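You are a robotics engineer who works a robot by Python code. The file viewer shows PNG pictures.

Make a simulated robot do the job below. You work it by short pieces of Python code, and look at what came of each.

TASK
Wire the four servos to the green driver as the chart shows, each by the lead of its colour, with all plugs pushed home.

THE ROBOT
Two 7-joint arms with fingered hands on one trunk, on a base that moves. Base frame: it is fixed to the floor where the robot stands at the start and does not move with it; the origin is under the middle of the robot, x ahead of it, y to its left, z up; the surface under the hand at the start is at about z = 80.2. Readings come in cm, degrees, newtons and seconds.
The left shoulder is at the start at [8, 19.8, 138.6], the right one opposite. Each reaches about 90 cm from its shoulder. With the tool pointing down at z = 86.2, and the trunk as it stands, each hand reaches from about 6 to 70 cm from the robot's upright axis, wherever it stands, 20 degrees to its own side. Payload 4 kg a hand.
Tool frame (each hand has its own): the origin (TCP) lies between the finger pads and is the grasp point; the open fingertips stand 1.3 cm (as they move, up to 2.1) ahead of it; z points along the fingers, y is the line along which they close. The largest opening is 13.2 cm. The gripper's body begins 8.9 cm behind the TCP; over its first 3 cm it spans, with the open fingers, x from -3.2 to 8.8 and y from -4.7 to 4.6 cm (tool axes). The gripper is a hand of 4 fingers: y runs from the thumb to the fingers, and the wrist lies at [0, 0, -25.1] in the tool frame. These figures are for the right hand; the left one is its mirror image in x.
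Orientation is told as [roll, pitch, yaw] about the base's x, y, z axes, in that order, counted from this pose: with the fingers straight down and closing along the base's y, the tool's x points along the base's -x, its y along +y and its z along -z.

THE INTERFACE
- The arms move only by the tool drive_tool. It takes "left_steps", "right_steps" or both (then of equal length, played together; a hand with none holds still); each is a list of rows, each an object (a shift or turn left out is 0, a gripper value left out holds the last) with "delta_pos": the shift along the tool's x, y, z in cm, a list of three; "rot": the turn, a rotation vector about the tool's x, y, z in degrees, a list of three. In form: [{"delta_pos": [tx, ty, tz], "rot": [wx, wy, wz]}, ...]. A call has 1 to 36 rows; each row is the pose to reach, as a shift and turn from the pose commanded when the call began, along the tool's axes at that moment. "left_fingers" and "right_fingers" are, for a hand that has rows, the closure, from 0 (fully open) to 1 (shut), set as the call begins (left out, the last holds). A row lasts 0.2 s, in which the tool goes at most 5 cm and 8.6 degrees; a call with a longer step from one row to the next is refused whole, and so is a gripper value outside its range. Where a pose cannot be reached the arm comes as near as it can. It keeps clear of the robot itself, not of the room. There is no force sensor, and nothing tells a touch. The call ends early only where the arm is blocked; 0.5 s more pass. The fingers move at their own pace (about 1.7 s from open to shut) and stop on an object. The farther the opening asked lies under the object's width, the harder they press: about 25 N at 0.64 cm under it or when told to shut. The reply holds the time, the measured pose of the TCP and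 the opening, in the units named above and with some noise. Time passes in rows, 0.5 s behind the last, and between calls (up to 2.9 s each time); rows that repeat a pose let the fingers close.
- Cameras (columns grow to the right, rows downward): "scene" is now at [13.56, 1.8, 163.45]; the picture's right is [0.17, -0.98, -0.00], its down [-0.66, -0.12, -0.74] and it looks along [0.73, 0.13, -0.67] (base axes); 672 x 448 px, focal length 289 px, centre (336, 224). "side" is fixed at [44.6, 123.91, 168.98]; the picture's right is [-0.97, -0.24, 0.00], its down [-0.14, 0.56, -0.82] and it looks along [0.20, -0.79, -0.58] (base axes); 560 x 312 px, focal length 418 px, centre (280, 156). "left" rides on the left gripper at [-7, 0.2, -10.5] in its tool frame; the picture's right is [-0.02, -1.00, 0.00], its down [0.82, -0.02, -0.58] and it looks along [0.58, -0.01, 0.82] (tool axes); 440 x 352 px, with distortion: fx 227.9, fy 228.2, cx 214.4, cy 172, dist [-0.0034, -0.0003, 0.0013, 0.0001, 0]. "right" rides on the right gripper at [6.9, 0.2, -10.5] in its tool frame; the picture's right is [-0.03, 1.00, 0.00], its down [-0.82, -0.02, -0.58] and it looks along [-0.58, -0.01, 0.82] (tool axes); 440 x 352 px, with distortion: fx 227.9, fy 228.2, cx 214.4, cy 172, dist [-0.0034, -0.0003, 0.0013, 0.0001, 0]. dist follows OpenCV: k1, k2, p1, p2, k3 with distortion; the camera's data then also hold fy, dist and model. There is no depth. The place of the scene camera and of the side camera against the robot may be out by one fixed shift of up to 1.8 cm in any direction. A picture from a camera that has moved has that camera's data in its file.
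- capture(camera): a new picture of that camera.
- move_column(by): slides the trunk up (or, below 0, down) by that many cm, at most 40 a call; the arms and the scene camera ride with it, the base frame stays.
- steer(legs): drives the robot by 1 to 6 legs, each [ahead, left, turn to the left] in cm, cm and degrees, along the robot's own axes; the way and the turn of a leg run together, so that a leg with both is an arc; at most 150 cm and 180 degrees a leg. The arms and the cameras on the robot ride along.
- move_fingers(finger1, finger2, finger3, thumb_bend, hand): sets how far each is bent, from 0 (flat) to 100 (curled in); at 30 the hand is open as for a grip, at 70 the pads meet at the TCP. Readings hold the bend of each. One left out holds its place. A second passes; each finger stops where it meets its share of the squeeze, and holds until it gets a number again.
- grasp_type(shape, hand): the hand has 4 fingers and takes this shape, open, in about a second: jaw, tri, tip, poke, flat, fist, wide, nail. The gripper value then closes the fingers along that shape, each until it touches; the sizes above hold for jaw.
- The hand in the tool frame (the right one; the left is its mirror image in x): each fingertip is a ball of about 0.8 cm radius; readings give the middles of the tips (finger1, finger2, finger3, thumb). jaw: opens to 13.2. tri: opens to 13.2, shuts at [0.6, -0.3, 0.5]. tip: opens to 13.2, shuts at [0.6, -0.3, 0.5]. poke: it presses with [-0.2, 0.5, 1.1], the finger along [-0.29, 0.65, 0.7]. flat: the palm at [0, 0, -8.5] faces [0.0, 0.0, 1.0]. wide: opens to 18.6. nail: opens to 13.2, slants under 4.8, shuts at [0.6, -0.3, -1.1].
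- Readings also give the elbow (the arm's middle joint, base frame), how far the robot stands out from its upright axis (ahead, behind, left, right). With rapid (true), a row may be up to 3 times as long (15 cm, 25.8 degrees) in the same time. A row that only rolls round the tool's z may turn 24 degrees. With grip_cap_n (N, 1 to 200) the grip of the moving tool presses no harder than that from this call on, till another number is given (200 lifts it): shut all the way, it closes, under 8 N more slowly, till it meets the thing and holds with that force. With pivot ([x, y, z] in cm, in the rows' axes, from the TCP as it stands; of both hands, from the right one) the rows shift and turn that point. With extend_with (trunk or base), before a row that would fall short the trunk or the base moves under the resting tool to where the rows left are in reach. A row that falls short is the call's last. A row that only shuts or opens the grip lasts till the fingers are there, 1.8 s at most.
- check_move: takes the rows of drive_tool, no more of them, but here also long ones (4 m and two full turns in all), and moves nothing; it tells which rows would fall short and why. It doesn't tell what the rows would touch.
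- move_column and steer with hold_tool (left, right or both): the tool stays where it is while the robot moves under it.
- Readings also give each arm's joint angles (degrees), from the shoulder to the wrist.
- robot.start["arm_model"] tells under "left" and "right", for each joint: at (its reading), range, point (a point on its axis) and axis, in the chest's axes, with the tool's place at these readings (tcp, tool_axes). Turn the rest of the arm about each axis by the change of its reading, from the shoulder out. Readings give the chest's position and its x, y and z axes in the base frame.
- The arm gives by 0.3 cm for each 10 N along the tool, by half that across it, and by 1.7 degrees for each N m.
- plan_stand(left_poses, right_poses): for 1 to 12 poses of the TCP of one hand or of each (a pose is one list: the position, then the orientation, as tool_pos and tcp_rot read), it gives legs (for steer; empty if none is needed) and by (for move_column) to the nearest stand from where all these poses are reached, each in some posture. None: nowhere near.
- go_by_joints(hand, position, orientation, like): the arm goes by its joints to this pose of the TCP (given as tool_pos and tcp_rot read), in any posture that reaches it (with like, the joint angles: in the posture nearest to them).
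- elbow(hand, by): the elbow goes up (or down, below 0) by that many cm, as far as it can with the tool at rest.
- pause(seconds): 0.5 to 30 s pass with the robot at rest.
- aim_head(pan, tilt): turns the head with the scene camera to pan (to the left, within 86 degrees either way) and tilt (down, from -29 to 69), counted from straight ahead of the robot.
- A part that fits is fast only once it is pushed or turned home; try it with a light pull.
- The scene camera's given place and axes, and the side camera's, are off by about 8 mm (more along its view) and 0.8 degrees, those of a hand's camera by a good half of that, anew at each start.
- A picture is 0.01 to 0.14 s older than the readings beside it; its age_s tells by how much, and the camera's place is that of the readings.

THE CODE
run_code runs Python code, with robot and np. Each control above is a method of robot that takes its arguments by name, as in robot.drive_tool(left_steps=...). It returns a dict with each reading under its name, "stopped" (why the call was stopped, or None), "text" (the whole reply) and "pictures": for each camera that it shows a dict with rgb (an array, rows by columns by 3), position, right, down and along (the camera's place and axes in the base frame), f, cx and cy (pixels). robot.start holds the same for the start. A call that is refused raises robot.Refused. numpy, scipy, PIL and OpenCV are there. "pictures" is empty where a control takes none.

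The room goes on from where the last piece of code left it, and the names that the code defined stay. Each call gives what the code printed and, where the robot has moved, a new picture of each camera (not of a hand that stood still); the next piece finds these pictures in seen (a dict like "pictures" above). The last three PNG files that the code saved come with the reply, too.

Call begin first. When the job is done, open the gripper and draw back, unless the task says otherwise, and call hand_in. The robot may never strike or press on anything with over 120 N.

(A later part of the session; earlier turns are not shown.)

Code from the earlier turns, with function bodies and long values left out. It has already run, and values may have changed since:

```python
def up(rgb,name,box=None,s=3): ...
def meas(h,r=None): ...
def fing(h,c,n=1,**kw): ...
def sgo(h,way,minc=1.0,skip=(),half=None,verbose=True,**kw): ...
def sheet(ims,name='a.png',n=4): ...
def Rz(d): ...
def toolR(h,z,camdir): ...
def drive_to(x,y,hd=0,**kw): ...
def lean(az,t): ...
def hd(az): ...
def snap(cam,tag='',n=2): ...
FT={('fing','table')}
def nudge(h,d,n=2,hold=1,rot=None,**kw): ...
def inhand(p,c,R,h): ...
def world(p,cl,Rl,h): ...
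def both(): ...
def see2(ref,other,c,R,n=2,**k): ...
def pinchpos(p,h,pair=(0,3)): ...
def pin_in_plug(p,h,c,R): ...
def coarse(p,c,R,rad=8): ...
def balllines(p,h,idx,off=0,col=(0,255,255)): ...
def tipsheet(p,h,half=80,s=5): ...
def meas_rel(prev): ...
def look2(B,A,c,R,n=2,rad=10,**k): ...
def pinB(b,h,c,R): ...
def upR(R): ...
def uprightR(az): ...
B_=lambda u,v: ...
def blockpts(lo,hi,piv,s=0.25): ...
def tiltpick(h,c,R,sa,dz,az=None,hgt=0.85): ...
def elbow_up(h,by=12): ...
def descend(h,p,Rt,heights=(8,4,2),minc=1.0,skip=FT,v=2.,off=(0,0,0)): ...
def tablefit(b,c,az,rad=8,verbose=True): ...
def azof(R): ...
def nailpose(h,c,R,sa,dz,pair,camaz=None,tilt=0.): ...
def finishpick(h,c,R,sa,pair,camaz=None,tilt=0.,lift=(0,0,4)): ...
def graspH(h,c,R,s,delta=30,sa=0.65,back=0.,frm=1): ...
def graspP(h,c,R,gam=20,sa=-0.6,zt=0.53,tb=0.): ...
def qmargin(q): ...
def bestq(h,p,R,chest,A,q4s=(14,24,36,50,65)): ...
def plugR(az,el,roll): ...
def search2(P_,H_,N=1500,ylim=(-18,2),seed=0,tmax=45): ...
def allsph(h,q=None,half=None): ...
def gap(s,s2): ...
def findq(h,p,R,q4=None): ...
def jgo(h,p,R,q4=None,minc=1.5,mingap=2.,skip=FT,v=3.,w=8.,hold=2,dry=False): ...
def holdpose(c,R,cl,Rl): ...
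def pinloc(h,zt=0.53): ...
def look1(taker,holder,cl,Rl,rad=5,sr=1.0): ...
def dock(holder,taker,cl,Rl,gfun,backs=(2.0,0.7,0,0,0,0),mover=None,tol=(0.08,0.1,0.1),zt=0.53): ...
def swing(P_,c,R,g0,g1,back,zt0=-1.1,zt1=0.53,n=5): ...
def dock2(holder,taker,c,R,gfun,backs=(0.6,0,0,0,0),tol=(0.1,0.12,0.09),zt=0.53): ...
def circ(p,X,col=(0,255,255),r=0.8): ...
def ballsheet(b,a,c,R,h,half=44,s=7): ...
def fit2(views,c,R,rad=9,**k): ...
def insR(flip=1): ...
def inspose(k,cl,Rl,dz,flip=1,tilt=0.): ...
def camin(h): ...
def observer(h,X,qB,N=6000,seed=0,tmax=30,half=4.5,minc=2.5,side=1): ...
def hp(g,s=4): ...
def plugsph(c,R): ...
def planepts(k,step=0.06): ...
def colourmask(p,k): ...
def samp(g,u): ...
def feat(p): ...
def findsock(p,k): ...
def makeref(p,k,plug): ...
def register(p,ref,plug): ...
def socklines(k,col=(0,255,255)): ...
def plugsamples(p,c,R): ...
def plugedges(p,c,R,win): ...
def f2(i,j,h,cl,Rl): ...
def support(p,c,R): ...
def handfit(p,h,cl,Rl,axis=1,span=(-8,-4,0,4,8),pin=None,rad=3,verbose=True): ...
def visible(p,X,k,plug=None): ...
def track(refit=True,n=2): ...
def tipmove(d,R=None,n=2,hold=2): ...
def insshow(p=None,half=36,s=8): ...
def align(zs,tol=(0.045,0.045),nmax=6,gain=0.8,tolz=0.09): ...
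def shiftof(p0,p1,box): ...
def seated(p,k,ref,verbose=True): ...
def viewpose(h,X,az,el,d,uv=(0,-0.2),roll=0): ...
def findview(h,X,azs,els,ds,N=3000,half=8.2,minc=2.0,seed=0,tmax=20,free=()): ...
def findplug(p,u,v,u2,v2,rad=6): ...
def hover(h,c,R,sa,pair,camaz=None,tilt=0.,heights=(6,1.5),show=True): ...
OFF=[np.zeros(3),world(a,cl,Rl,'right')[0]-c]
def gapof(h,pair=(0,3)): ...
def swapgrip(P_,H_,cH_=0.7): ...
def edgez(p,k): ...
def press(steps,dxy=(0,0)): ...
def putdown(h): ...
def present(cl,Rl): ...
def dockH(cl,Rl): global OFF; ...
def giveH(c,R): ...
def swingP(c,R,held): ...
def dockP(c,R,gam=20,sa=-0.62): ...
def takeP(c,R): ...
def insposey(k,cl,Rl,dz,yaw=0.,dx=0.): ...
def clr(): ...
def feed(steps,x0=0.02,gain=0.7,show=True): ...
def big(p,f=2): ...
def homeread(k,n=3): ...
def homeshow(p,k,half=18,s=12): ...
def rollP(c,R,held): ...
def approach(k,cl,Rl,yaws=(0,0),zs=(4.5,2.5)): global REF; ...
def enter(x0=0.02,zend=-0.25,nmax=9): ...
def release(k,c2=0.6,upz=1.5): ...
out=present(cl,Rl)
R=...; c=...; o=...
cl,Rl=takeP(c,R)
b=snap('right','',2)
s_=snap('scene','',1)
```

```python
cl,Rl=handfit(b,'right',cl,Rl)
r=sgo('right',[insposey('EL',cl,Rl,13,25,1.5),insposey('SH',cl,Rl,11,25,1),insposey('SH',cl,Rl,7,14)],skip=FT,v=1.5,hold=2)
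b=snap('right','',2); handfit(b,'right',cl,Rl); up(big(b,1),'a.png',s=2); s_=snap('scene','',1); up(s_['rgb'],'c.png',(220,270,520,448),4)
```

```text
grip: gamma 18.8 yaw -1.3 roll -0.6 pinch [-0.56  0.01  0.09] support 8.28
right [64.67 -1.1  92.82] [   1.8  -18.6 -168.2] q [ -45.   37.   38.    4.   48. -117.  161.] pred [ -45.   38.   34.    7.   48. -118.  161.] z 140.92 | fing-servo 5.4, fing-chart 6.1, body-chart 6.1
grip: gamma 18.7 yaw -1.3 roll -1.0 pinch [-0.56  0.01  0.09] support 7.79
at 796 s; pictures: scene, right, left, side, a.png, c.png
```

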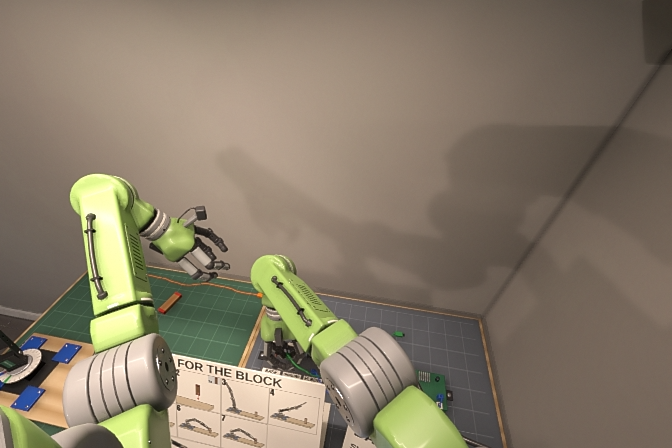

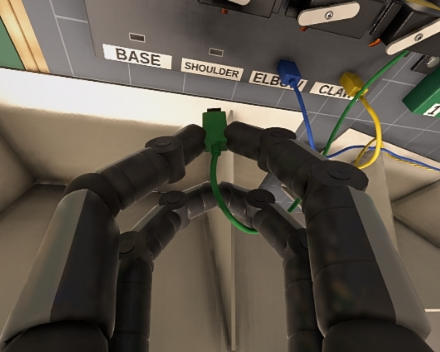

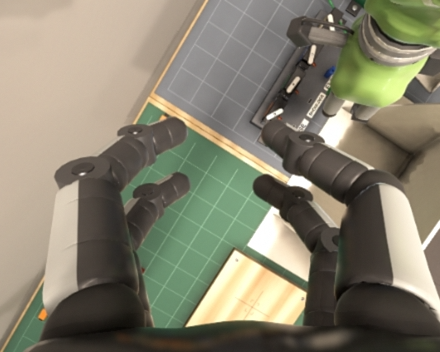

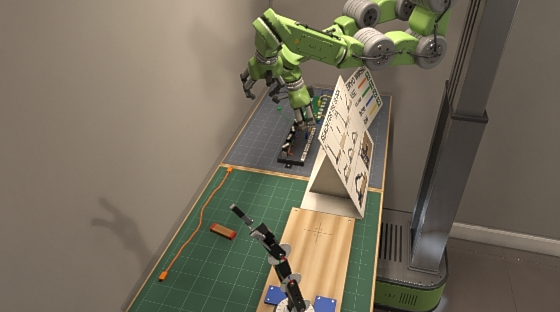

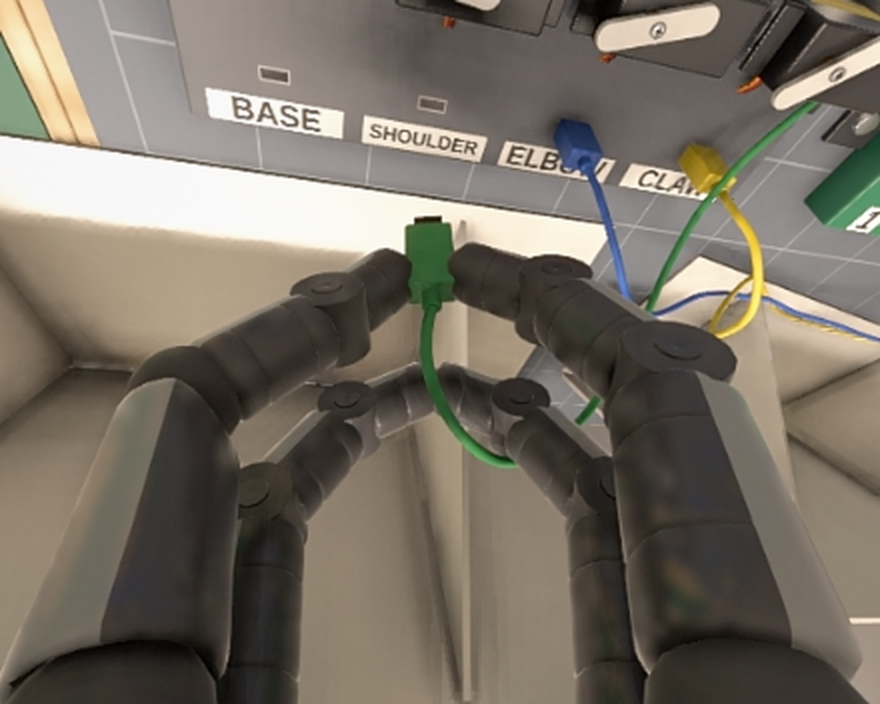

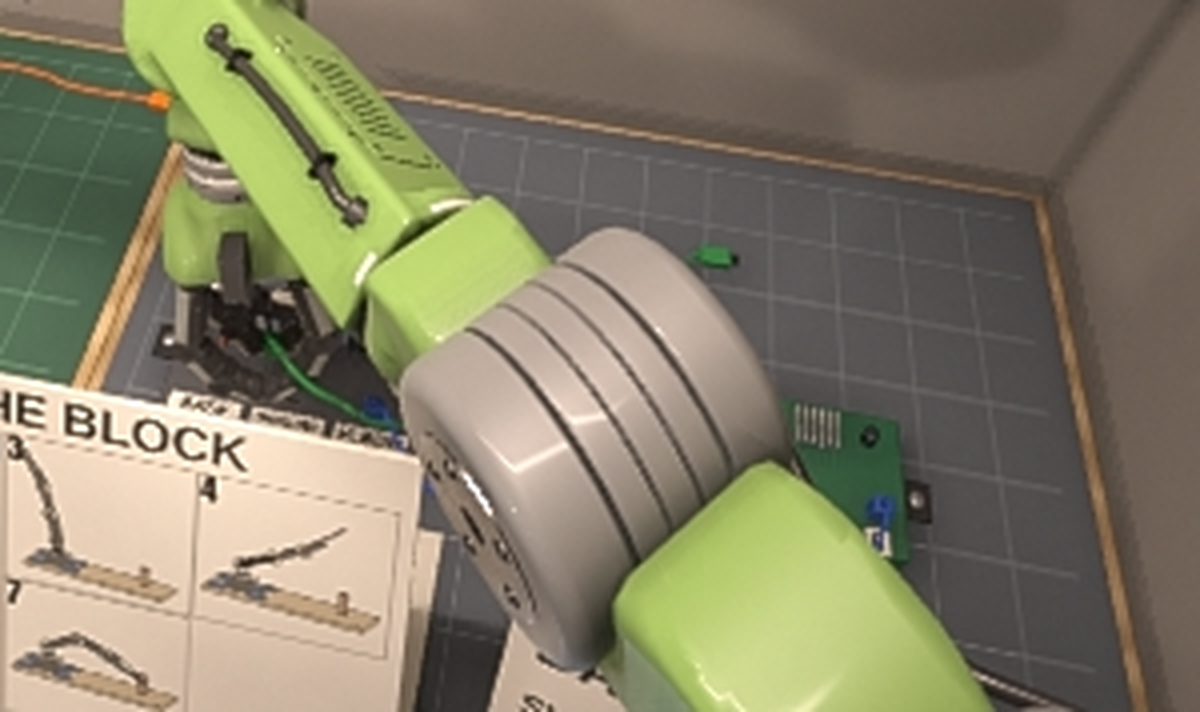

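```python
cl,Rl=approach('SH',cl,Rl,yaws=(8,3))
```

```text
right [65.16 -1.5  90.24] [   1.3  -19.  -173.4] q [ -44.   38.   32.    5.   46. -111.  162.] pred [ -44.   37.   34.    5.   47. -112.  163.] z 140.92 | fing-servo 3.4, fing-chart 5.4, upper-chart 6.9
grip: gamma 18.6 yaw -1.4 roll -1.2 pinch [-0.56  0.01  0.09] support 7.50
slot offset [-0.11 -0.    0.  ] contrast 32.5 ref points 4613
tip [ 0.39 -0.05  4.45] sight [-3.2  -0.54] tilt x,y [-0.4  0.1] yaw 8.8 reg 1.00 [ 0.11  0.   -0.  ] z 140.92
grip: gamma 19.0 yaw -1.1 roll -0.9 pinch [-0.56 -0.    0.09] support 7.81
slot offset [-0.08  0.01  0.  ] contrast 43.9 ref points 4474
tip [ 0.16 -0.14  2.47] sight [-1.81 -0.2 ] tilt x,y [ 0.4 -0.1] yaw 2.5 reg 1.00 [ 0.08 -0.01 -0.  ] z 140.92
tip [0.06 0.1  1.1 ] sight [-0.84  0.11] tilt x,y [-0.2  0.1] yaw 0.2 reg 0.98 [0.12 0.05 0.08] z 140.92
tip [-0.12 -0.08  0.4 ] sight [-0.44 -0.08] tilt x,y [-0.2 -0.5] yaw -0.2 reg 0.98 [ 0.14 -0.    0.11] z 140.92
  q [ -43.   40.   23.    7.   44. -102.  164.] fing-servo 1.9, fing-chart 3.9, fore-chart 4.5
at 800 s; pictures: scene, right, side, d.png
```

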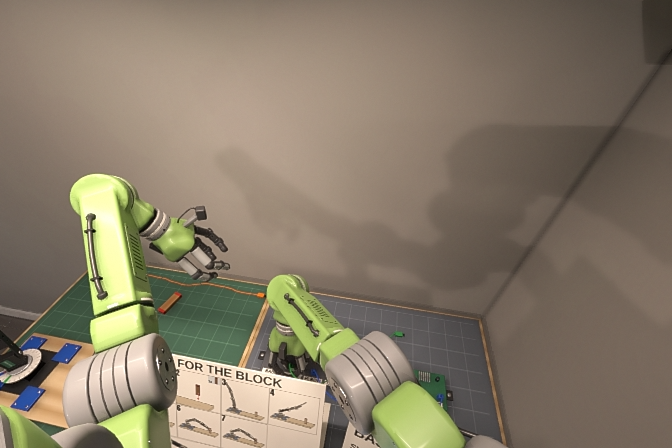

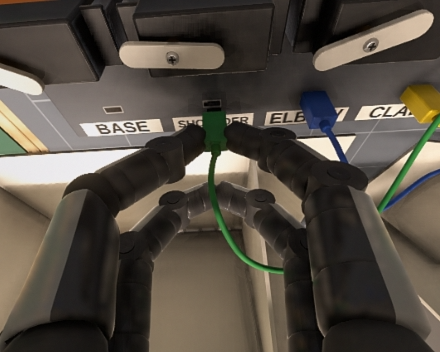

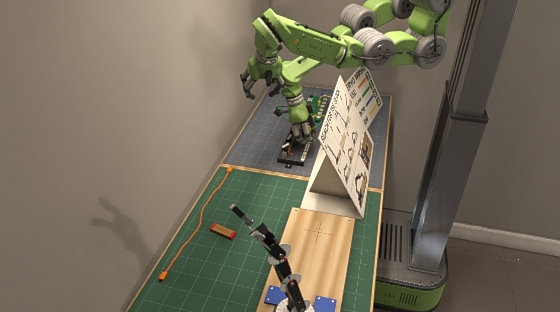

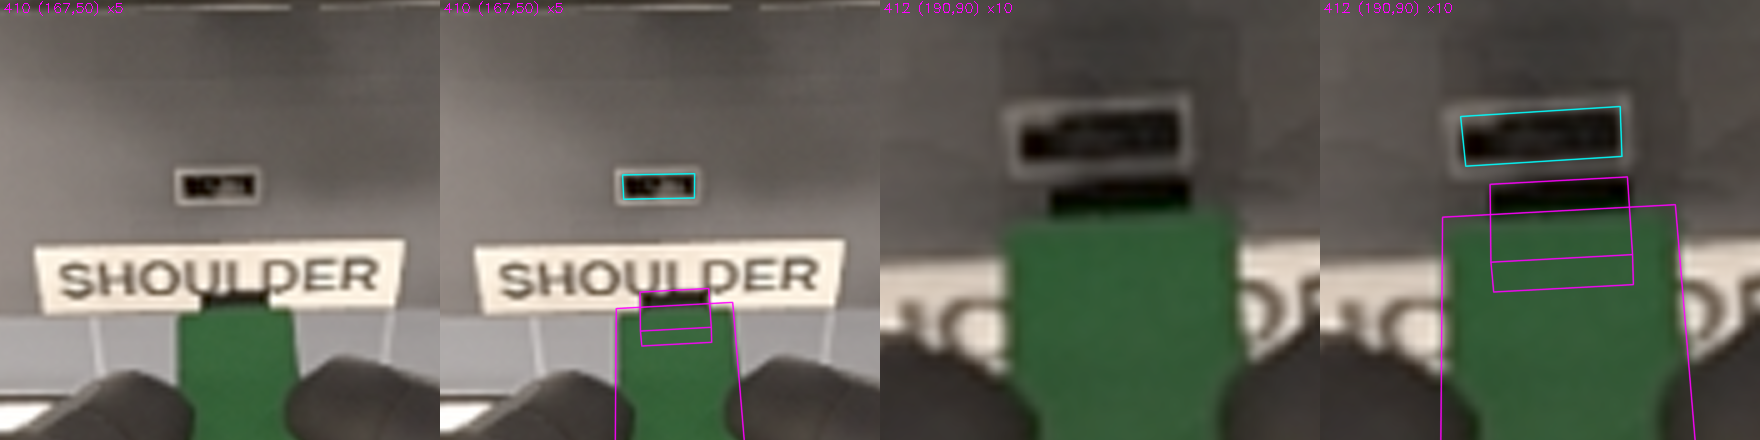

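```python
enter(); clr()
```

```text
tip [ 0.01 -0.03  0.27] sight [-0.21 -0.03] tilt x,y [-0.1 -0.5] yaw -0.4 reg 0.97 [0.07 0.05 0.14] z 140.92
tip [0.06 0.05 0.05] sight [0.02 0.05] tilt x,y [-0.2 -0.4] yaw -0.2 reg 0.96 [0.29 0.02 0.03] z 140.92
tip [-0.03  0.06  0.01] sight [-0.03  0.06] tilt x,y [-0.  -0.4] yaw -0.3 reg 0.97 [0.2  0.01 0.1 ] z 140.77
tip [-0.03  0.06 -0.  ] sight [-0.03  0.06] tilt x,y [-0.1 -0.5] yaw -0.3 reg 0.96 [0.2 0.  0.1] z 140.77
tip [ 0.04 -0.07  0.13] sight [-0.07 -0.07] tilt x,y [-0.  -0.4] yaw -0.4 reg 0.97 [0.1  0.14 0.02] z 140.77
tip [-0.01  0.02  0.24] sight [-0.2   0.02] tilt x,y [-0.1 -0.5] yaw -0.3 reg 0.97 [ 0.1  -0.13  0.08] z 140.77
tip [-0.02  0.02  0.13] sight [-0.12  0.02] tilt x,y [-0.1 -0.5] yaw -0.3 reg 0.98 [0.13 0.09 0.07] z 140.77
tip [-0.03  0.06  0.  ] sight [-0.03  0.06] tilt x,y [-0.1 -0.5] yaw -0.3 reg 0.96 [ 0.22 -0.01  0.1 ] z 140.77
tip [-0.03 -0.02  0.06] sight [-0.08 -0.02] tilt x,y [-0.1 -0.4] yaw -0.3 reg 0.97 [ 0.18 -0.14  0.12] z 140.77
  q [ -43.   41.   21.    9.   45. -103.  165.] fing-servo 1.6, fing-chart 4.0, fore-chart 4.1
at 808 s; pictures: scene, right, side, a.png
```

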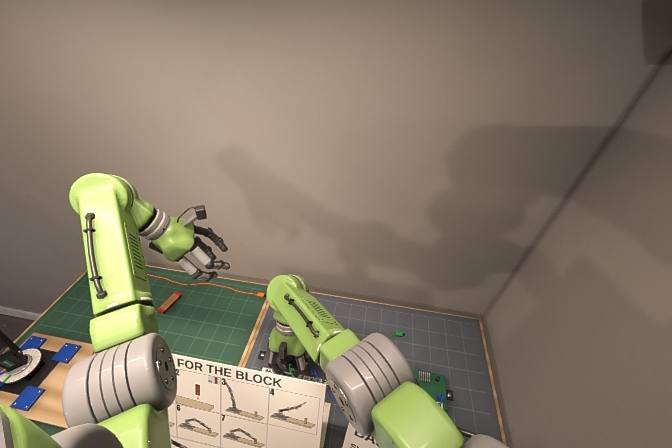

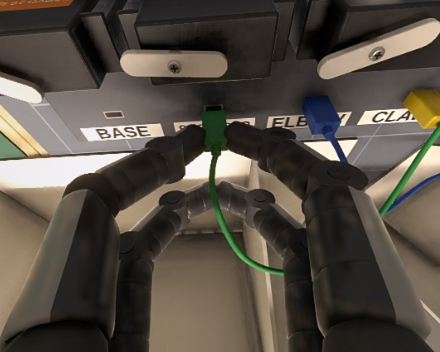

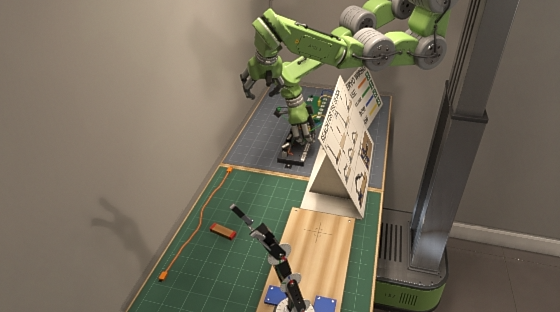

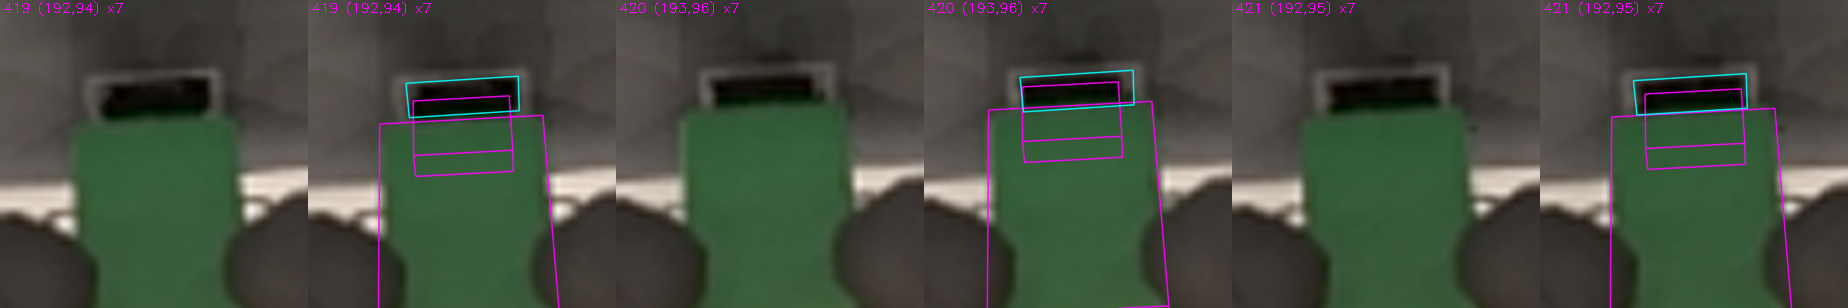

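```python
tipmove([0.03,0,-0.18],n=2); track(refit=False); feed([0.15,0.15],x0=0.02)
```

```text
tip [ 0.07 -0.05 -0.06] sight [ 0.12 -0.05] tilt x,y [-0.1 -0.4] yaw -0.4 reg 0.98 [0.04 0.   0.05] z 140.77
tip [ 0.05  0.   -0.14] sight [0.17 0.  ] tilt x,y [ 0.1 -0.4] yaw -0.3 reg 0.97 [ 0.13 -0.09  0.03] z 140.7
   edges 
tip [ 0.05  0.04 -0.27] sight [0.27 0.04] tilt x,y [ 0.1 -0.4] yaw -0.4 reg 0.97 [0.2  0.06 0.02] z 140.7
   edges [0.22 0.39]
at 811 s; pictures: scene, right, side, a.png
```

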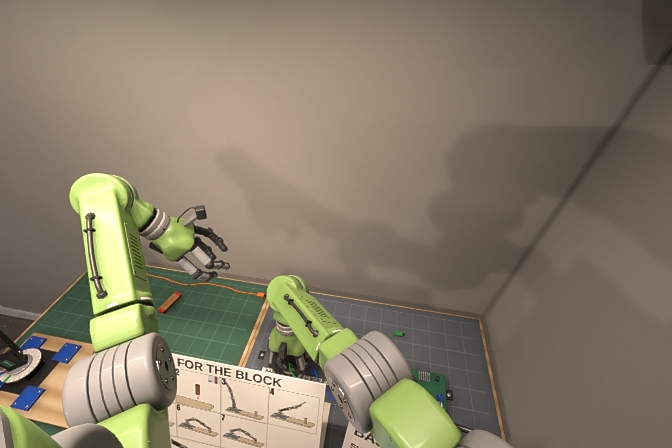

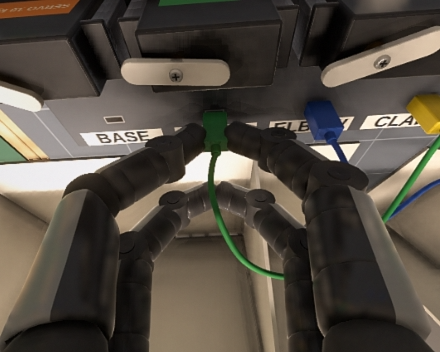

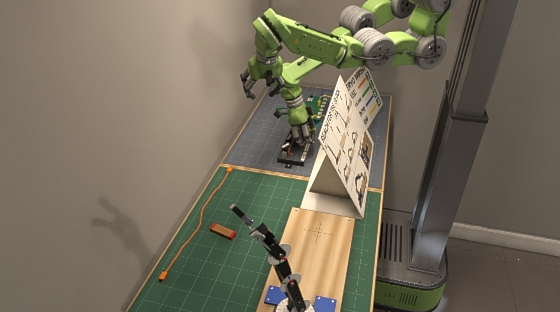

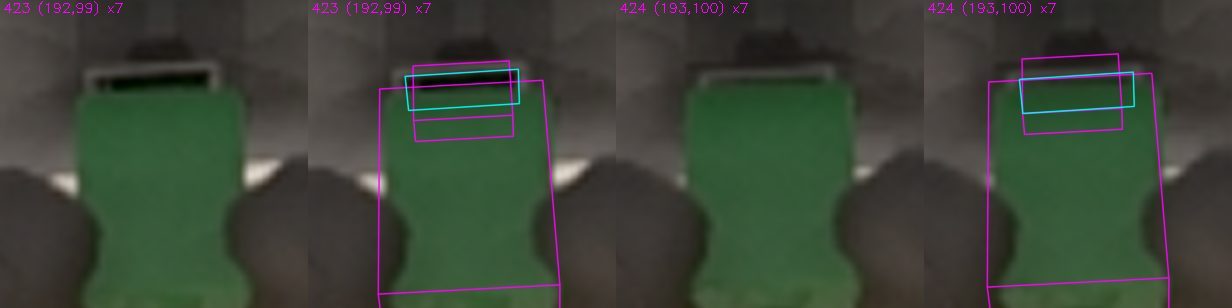

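```python
feed([0.2,0.2],x0=0.0,show=False); feed([0.2,0.2,0.2],x0=0.0); clr()
```

```text
tip [ 0.09  0.06 -0.4 ] sight [0.41 0.06] tilt x,y [ 0.2 -0.3] yaw -0.3 reg 0.96 [0.26 0.03 0.05] z 140.7
   edges [0.2  0.45]
tip [ 0.04  0.08 -0.76] sight [0.66 0.07] tilt x,y [ 0.2 -0.4] yaw -0.3 reg 0.97 [-0.03 -0.04 -0.03] z 140.7
   edges [0.01 0.16]
tip [ 0.06  0.07 -0.78] sight [0.69 0.07] tilt x,y [ 0.3 -0.4] yaw -0.3 reg 0.97 [ 0.05  0.1  -0.05] z 140.8
   edges [ 0.   -0.05]
tip [ 0.09  0.1  -0.82] sight [0.74 0.09] tilt x,y [ 0.4 -0.4] yaw -0.3 reg 0.97 [ 0.05  0.11 -0.06] z 140.8
   edges [-0.01  0.55]
tip [ 0.05  0.13 -0.93] sight [0.79 0.12] tilt x,y [ 0.5 -0.1] yaw -0.2 reg 0.96 [ 0.08  0.08 -0.  ] z 140.74
   edges [-0.01  0.55]
  q [ -43.   44.   15.   10.   43. -100.  163.] fing-servo 0.7, fore-chart 3.7, fing-chart 3.8
at 817 s; pictures: scene, right, side, a.png
```

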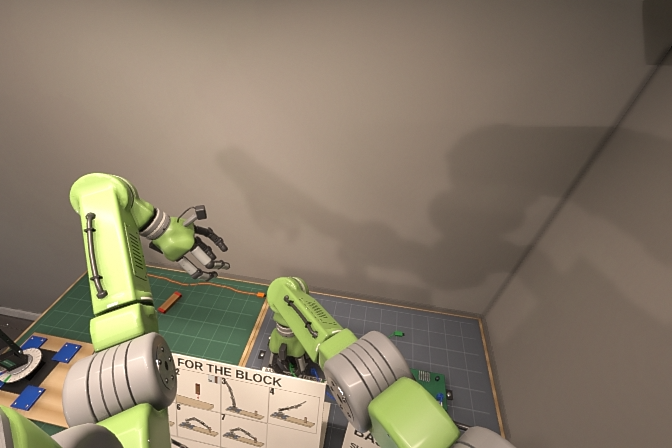

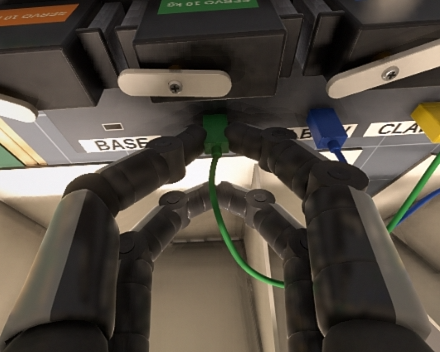

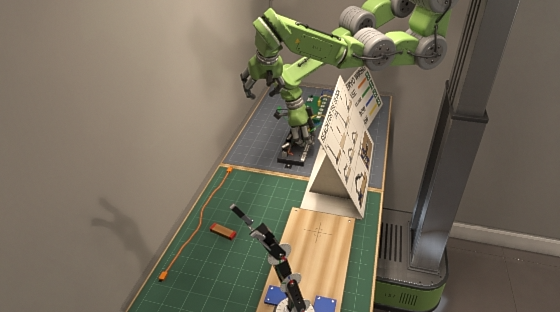

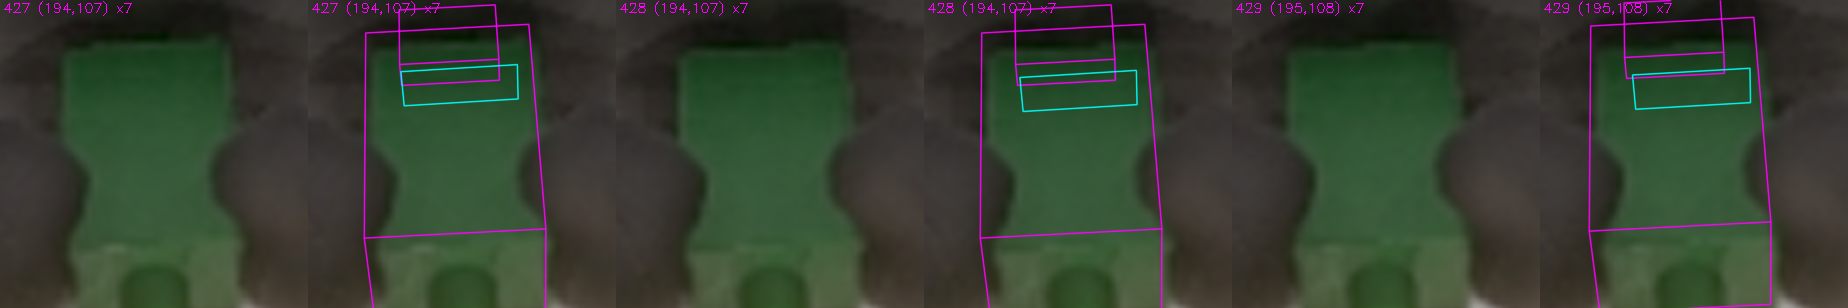

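```python
def release(k,c2=0.6,upz=1.5,extra=0.18):
    if extra: feed([extra],x0=0.0,show=False)
    tipmove([0,0,0.45],n=2)
    fing('right',0.78); p=homeread(k); im=[big(p)]
    nudge('right',[0.2,0,upz],n=3); fing('right',c2); p=homeread(k); im.append(big(p)); sheet(im,'b.png')
release('SH',c2=0.65,upz=2,extra=0)
```

```text
SH edges [0.02 0.55] reg 0.97
SH edges [ 0.   -0.01] reg 0.97
at 822 s; pictures: scene, right, side, b.png
```

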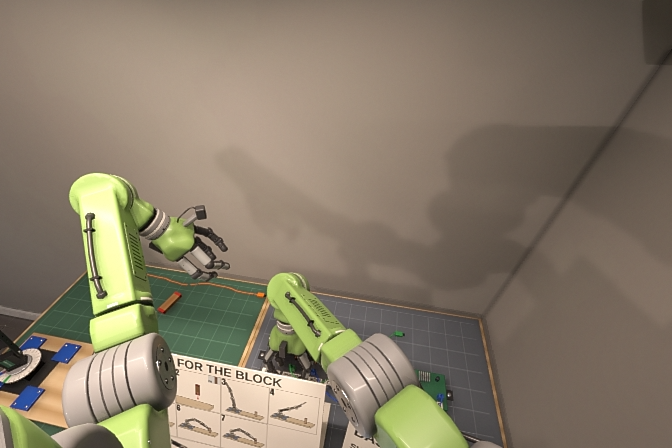

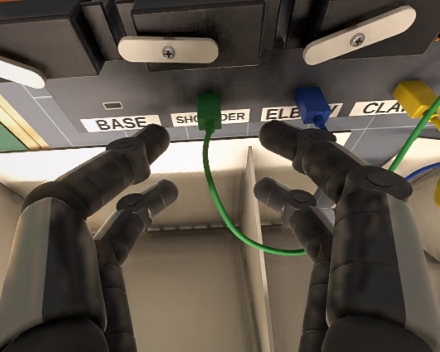

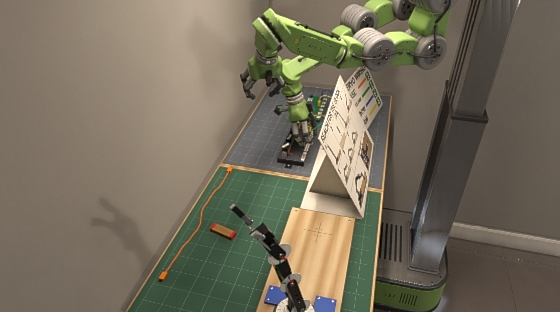

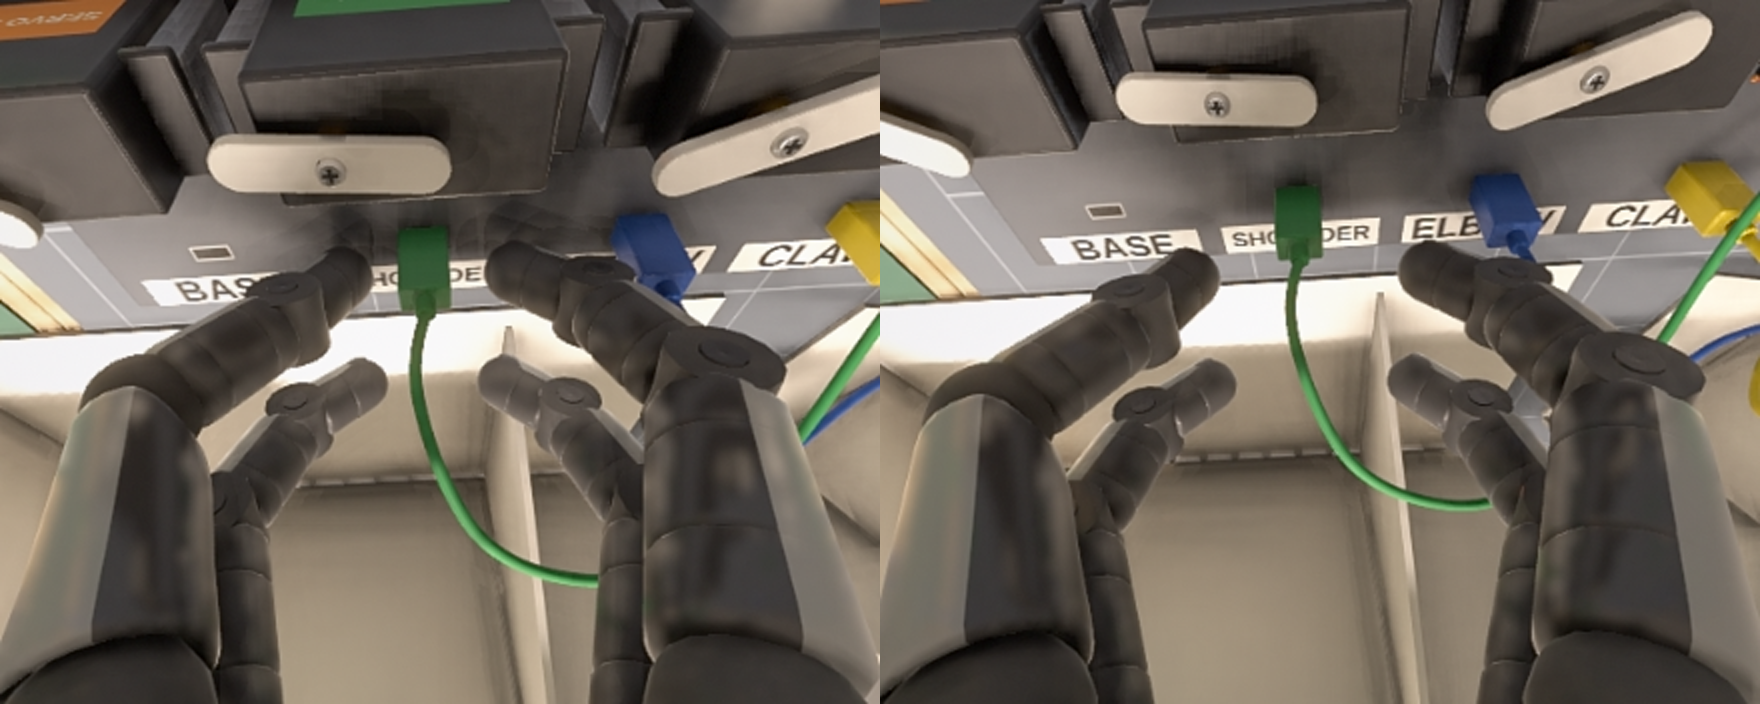

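```python
pp,Rt=meas('right'); sgo('right',[(pp+[0.7,0,3],Rz(8)@Rt),(pp+[2,-1,7],Rz(22)@Rt)],skip=FT,v=1.5,hold=2)
p=homeread('SH'); print(edgez(p,'EL'),edgez(p,'CL')); up(big(p,1),'b.png',s=2)
pp,Rt=meas('right'); sgo('right',[(pp+[2,-5,5],Rz(15)@Rt)],skip=FT,v=2.)
r=jgo('right',[75,-33,97],toolR('right',lean(0,3),hd(110)))
drive_to(28.1,-10); both()
b=snap('right','',2); up(b['rgb'],'a.png',s=2); s_=snap('scene','',1); up(s_['rgb'],'c.png',(260,280,560,448),4)
```

```text
right [66.56 -2.45 93.57] [   1.4  -18.8 -160.2] q [ -44.   38.   36.    6.   48. -121.  155.] pred [ -44.   42.   33.    5.   47. -119.  154.] z 140.58 | fing-servo 5.2, body-chart 7.6, fing-chart 7.8
SH edges [ 0.   -0.04] reg 0.97
[-0.05 -0.09] [ 0.02 -0.06]
right [68.66 -7.77 98.66] [   1.3  -18.9 -145.3] q [ -41.   28.   50.   13.   56. -141.  151.] pred [ -41.   29.   54.    5.   51. -135.  146.] z 140.51 | fing-chart 8.2, body-chart 9.1, fing-servo 10.1
right [ 74.8  -32.83  97.2 ] err 0.3 q [  -8.   -5.   54.   60.   59. -146.   46.] plan [  -7.  -13.   89.   18.   41. -120.   28.] z 140.65 upper-chart2 9.3, fore-chart2 10.2 | path fing-servo 8.7 gap 14.9
base [27.84, -10.28, -0.0] None
left [  36.   -1.   86.   29.   95. -150.   69.] z 140.74 fing-wall 8.4, cam-wall 10.9, body-wall 11.0
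right [  -8.   -5.   54.   60.   59. -146.   46.] z 140.74 fing-wall 8.3, upper-chart2 8.8, neck-wall 8.8
at 830 s; pictures: scene, right, left, side, b.png, a.png, c.png
```

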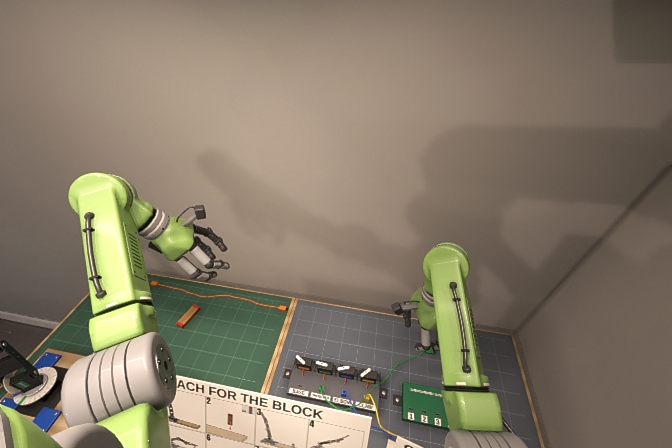

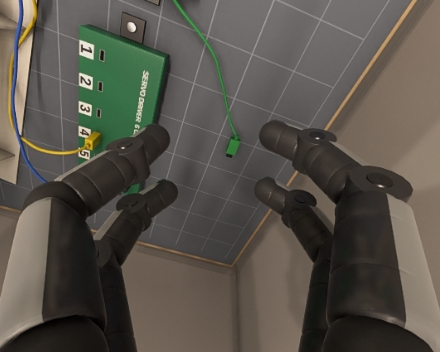

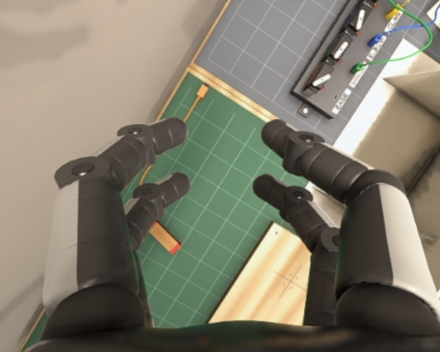

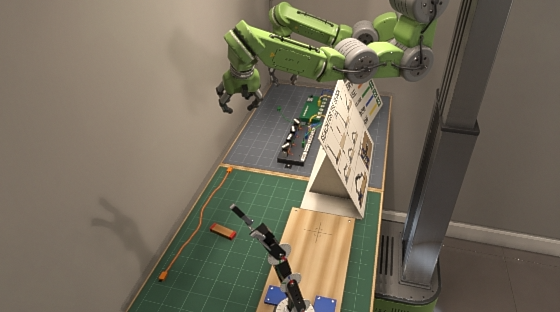

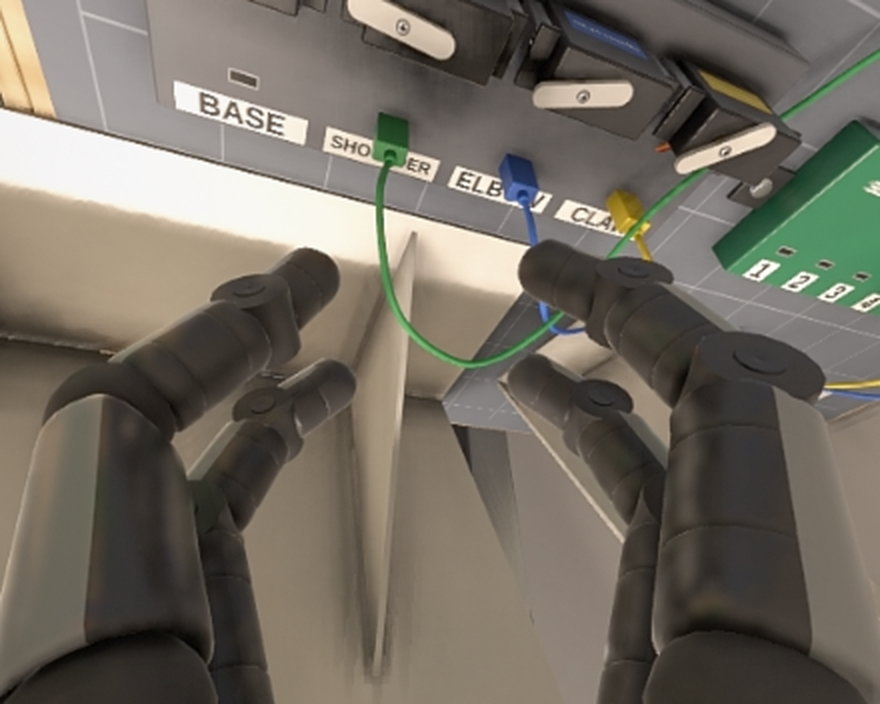

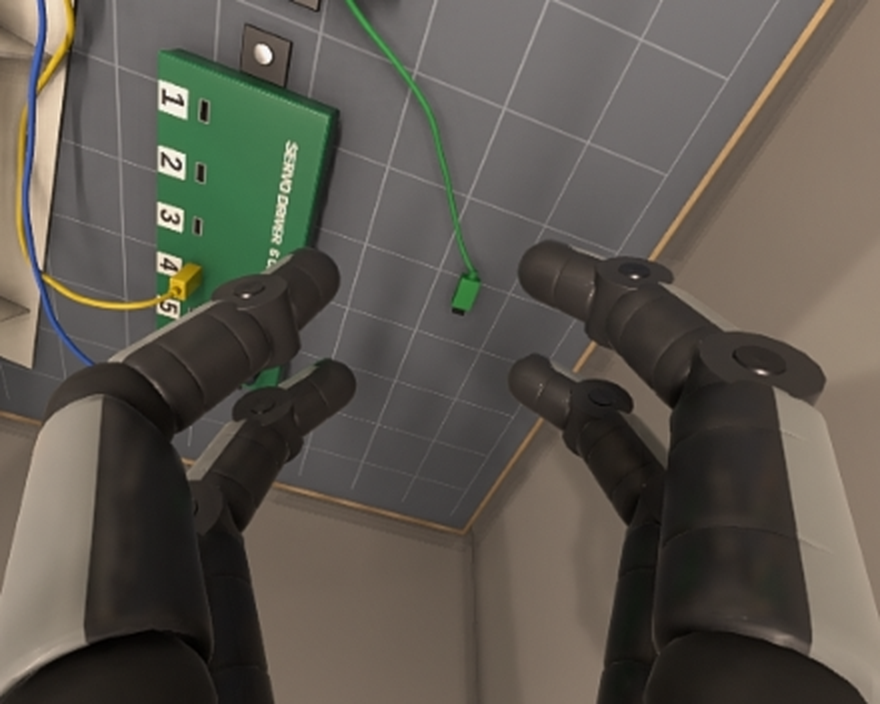

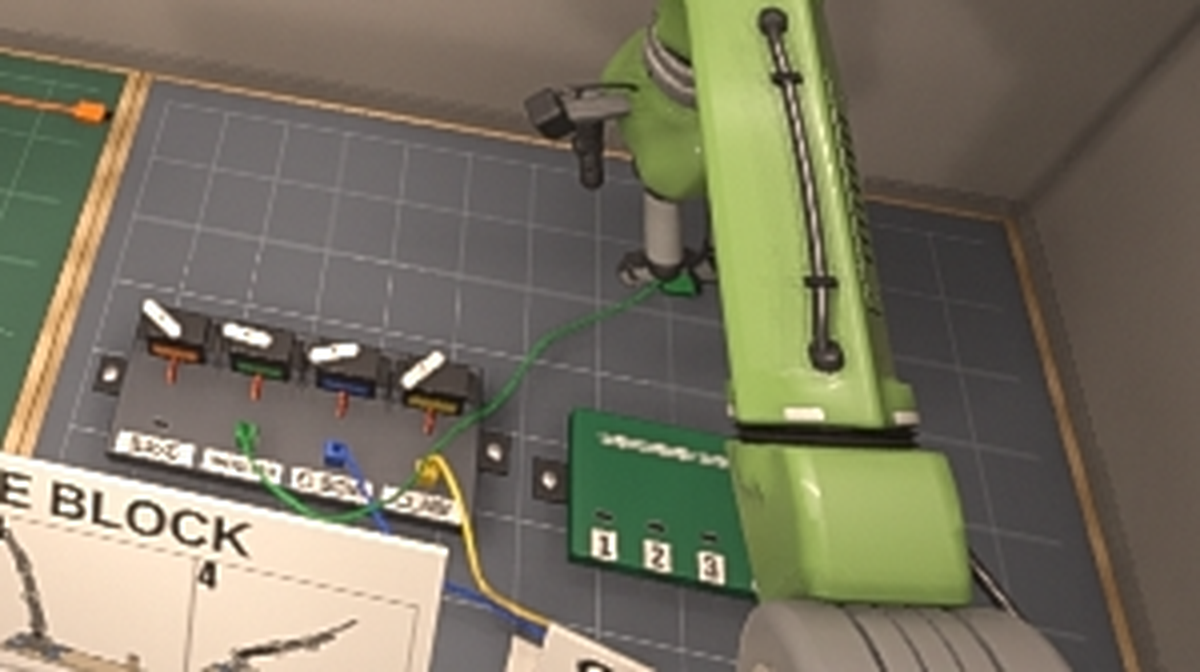

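```python
cG,RG=findplug(b,466/2-.5,291/2-.5,458/2-.5,311/2-.5); print(azof(RG))
res=hover('right',cG,RG,-0.66,-1,azof(RG)+180,tilt=6)
```

```text
plug c [ 82.41 -30.37  80.7 ] axis [0.051, -0.998, -0.03] w [0.999, 0.051, -0.008] n [67] res [0.11] sd [0.03 0.02 0.04 2.16 1.01 0.69] off []
-87.09311565175554
right [ 80.9  -27.74  91.11] err 0.1 q [   0.    0.   42.   59.   51. -127.   43.] plan [   0.   -8.   77.   18.   39. -106.   30.] z 140.54 upper-chart2 6.6, fing-wall 6.8 | path fing-wall 6.8 gap 27.8
right [ 82.07 -28.17  81.72] [ -0.    6.2 -87.3] q [  1.   6.  53.  12.  31. -85.  19.] pred [  0.   9.  50.  11.  31. -84.  19.] z 142.08 | fing-driver 4.9, fing-wall 5.7, neck-wall 6.6
plug c [ 82.61 -30.25  80.66] axis [0.034, -0.999, 0.004] w [0.999, 0.034, 0.038] n [140] res [0.23] sd [0.03 0.01 0.04 1.06 0.36 0.24] off []
left [  36.   -1.   80.   36.   96. -151.   71.] z 142.08 fing-wall 8.6, cam-wall 11.2, body-wall 11.3
right [  1.   6.  53.  12.  31. -85.  19.] z 142.08 fing-driver 4.9, fing-wall 5.7, neck-wall 6.6
at 839 s; pictures: scene, right, left, side, b.png
```

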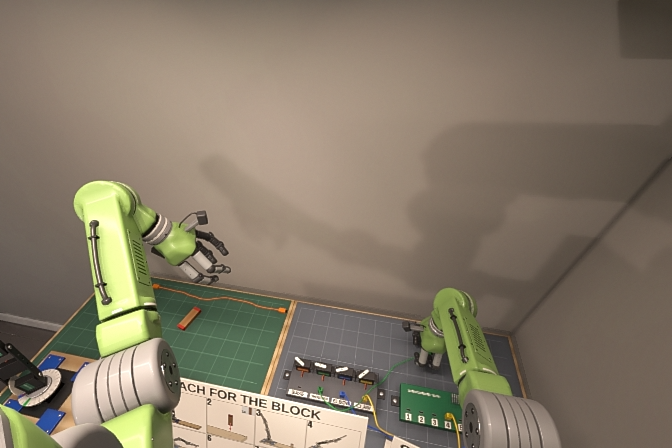

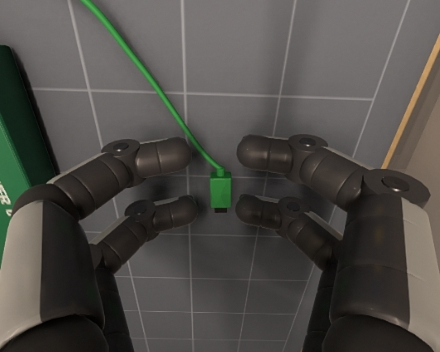

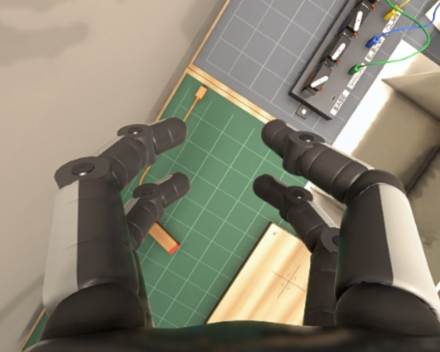

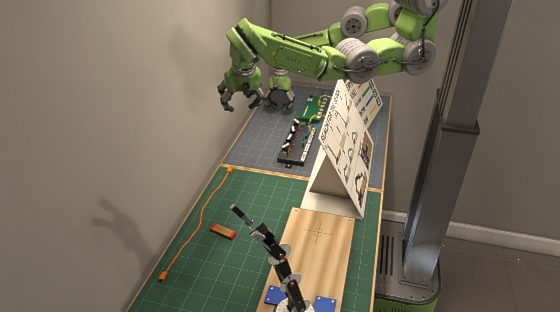

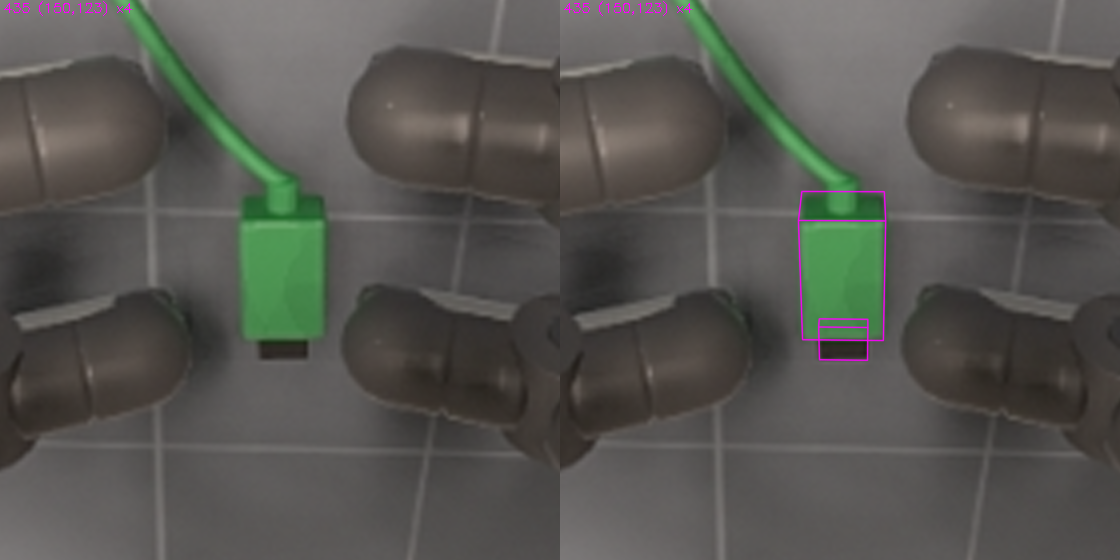

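```python
cl,Rl=finishpick('right',*res,-0.66,-1,azof(res[1])+180,tilt=7,lift=(-0.5,0.5,4))
```

```text
pick err [ 0.01  0.04 -0.08] height 0.43
touch z 80.13 wanted 80.15
[[1.8, 0.38, -1.0], [-1.87, 1.16, -1.13], [-1.78, -1.29, -1.2], [1.79, -0.81, -1.2]]
[[1.8, 0.38, -1.0], [-1.87, 1.16, -1.13], [-1.78, -1.29, -1.2], [1.79, -0.81, -1.2]]
plug c [ 81.97 -29.66  84.57] axis [0.042, -0.998, -0.041] w [0.999, 0.043, -0.033] n [89] res [0.19] sd [0.06 0.02 0.07 1.3  0.4  0.75] off []
in hand [-2.49 -0.02 -1.05] [[-1.0, 0.0, 0.08], [0.01, 1.0, 0.04], [-0.08, 0.04, -1.0]] pinch in plug [-0.65 -0.05  0.17]
at 847 s; pictures: scene, right, side, a.png
```

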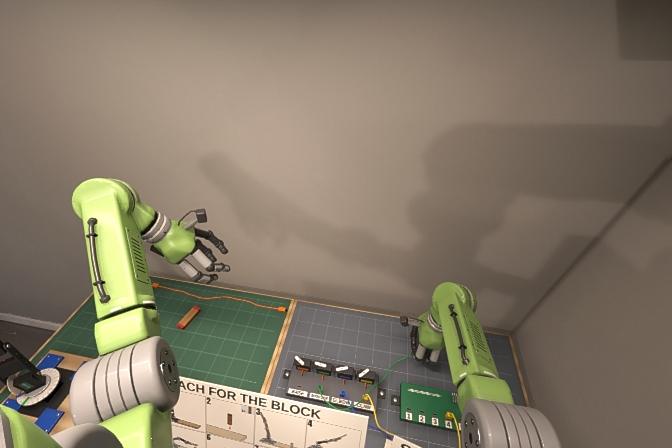

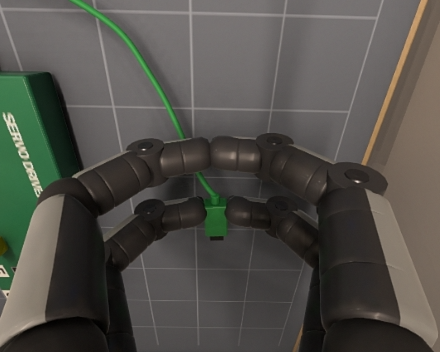

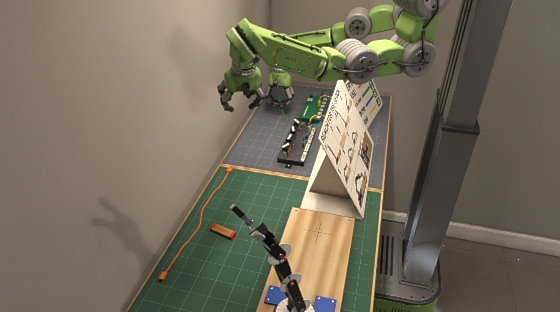

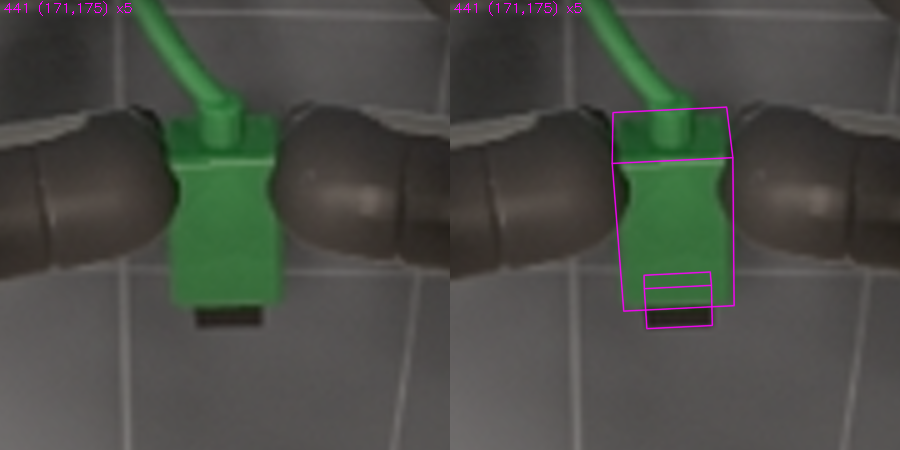

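```python
p,Rt=meas('right'); sgo('right',[(p+[-2,0,6],Rt)],skip=FT,minc=0.5,v=1.5,verbose=False)
r=jgo('right',*holdpose(np.array([81,-23,99.]),plugR(5,5,0),cl,Rl),v=2,w=7)
b=snap('right','',2); cw,Rw=fit2([b],*world(b,cl,Rl,'right'),sp=(.2,.2,.08),sr=(5,15,5)); cl,Rl=inhand(b,cw,Rw,'right'); print(cl)
s_=snap('scene','',1); up(s_['rgb'],'c.png',(260,280,560,448),4)
```

```text
right [ 78.71 -23.54  98.01] err 0.4 q [  -8.  -17.   83.   32.   44. -122.  -45.] plan [  -8.  -18.   89.   24.   41. -117.  -47.] z 141.5 body-wall 9.4, neck-wall 10.1 | path fing-wall 7.9 gap 27.9
plug c [ 81.38 -23.32  98.83] axis [0.993, 0.086, 0.085] w [-0.089, 0.996, 0.03] n [95] res [0.14] sd [0.05 0.01 0.05 1.06 0.38 0.41] off []
[-2.55 -0.01 -0.99]
at 852 s; pictures: scene, right, side, c.png
```

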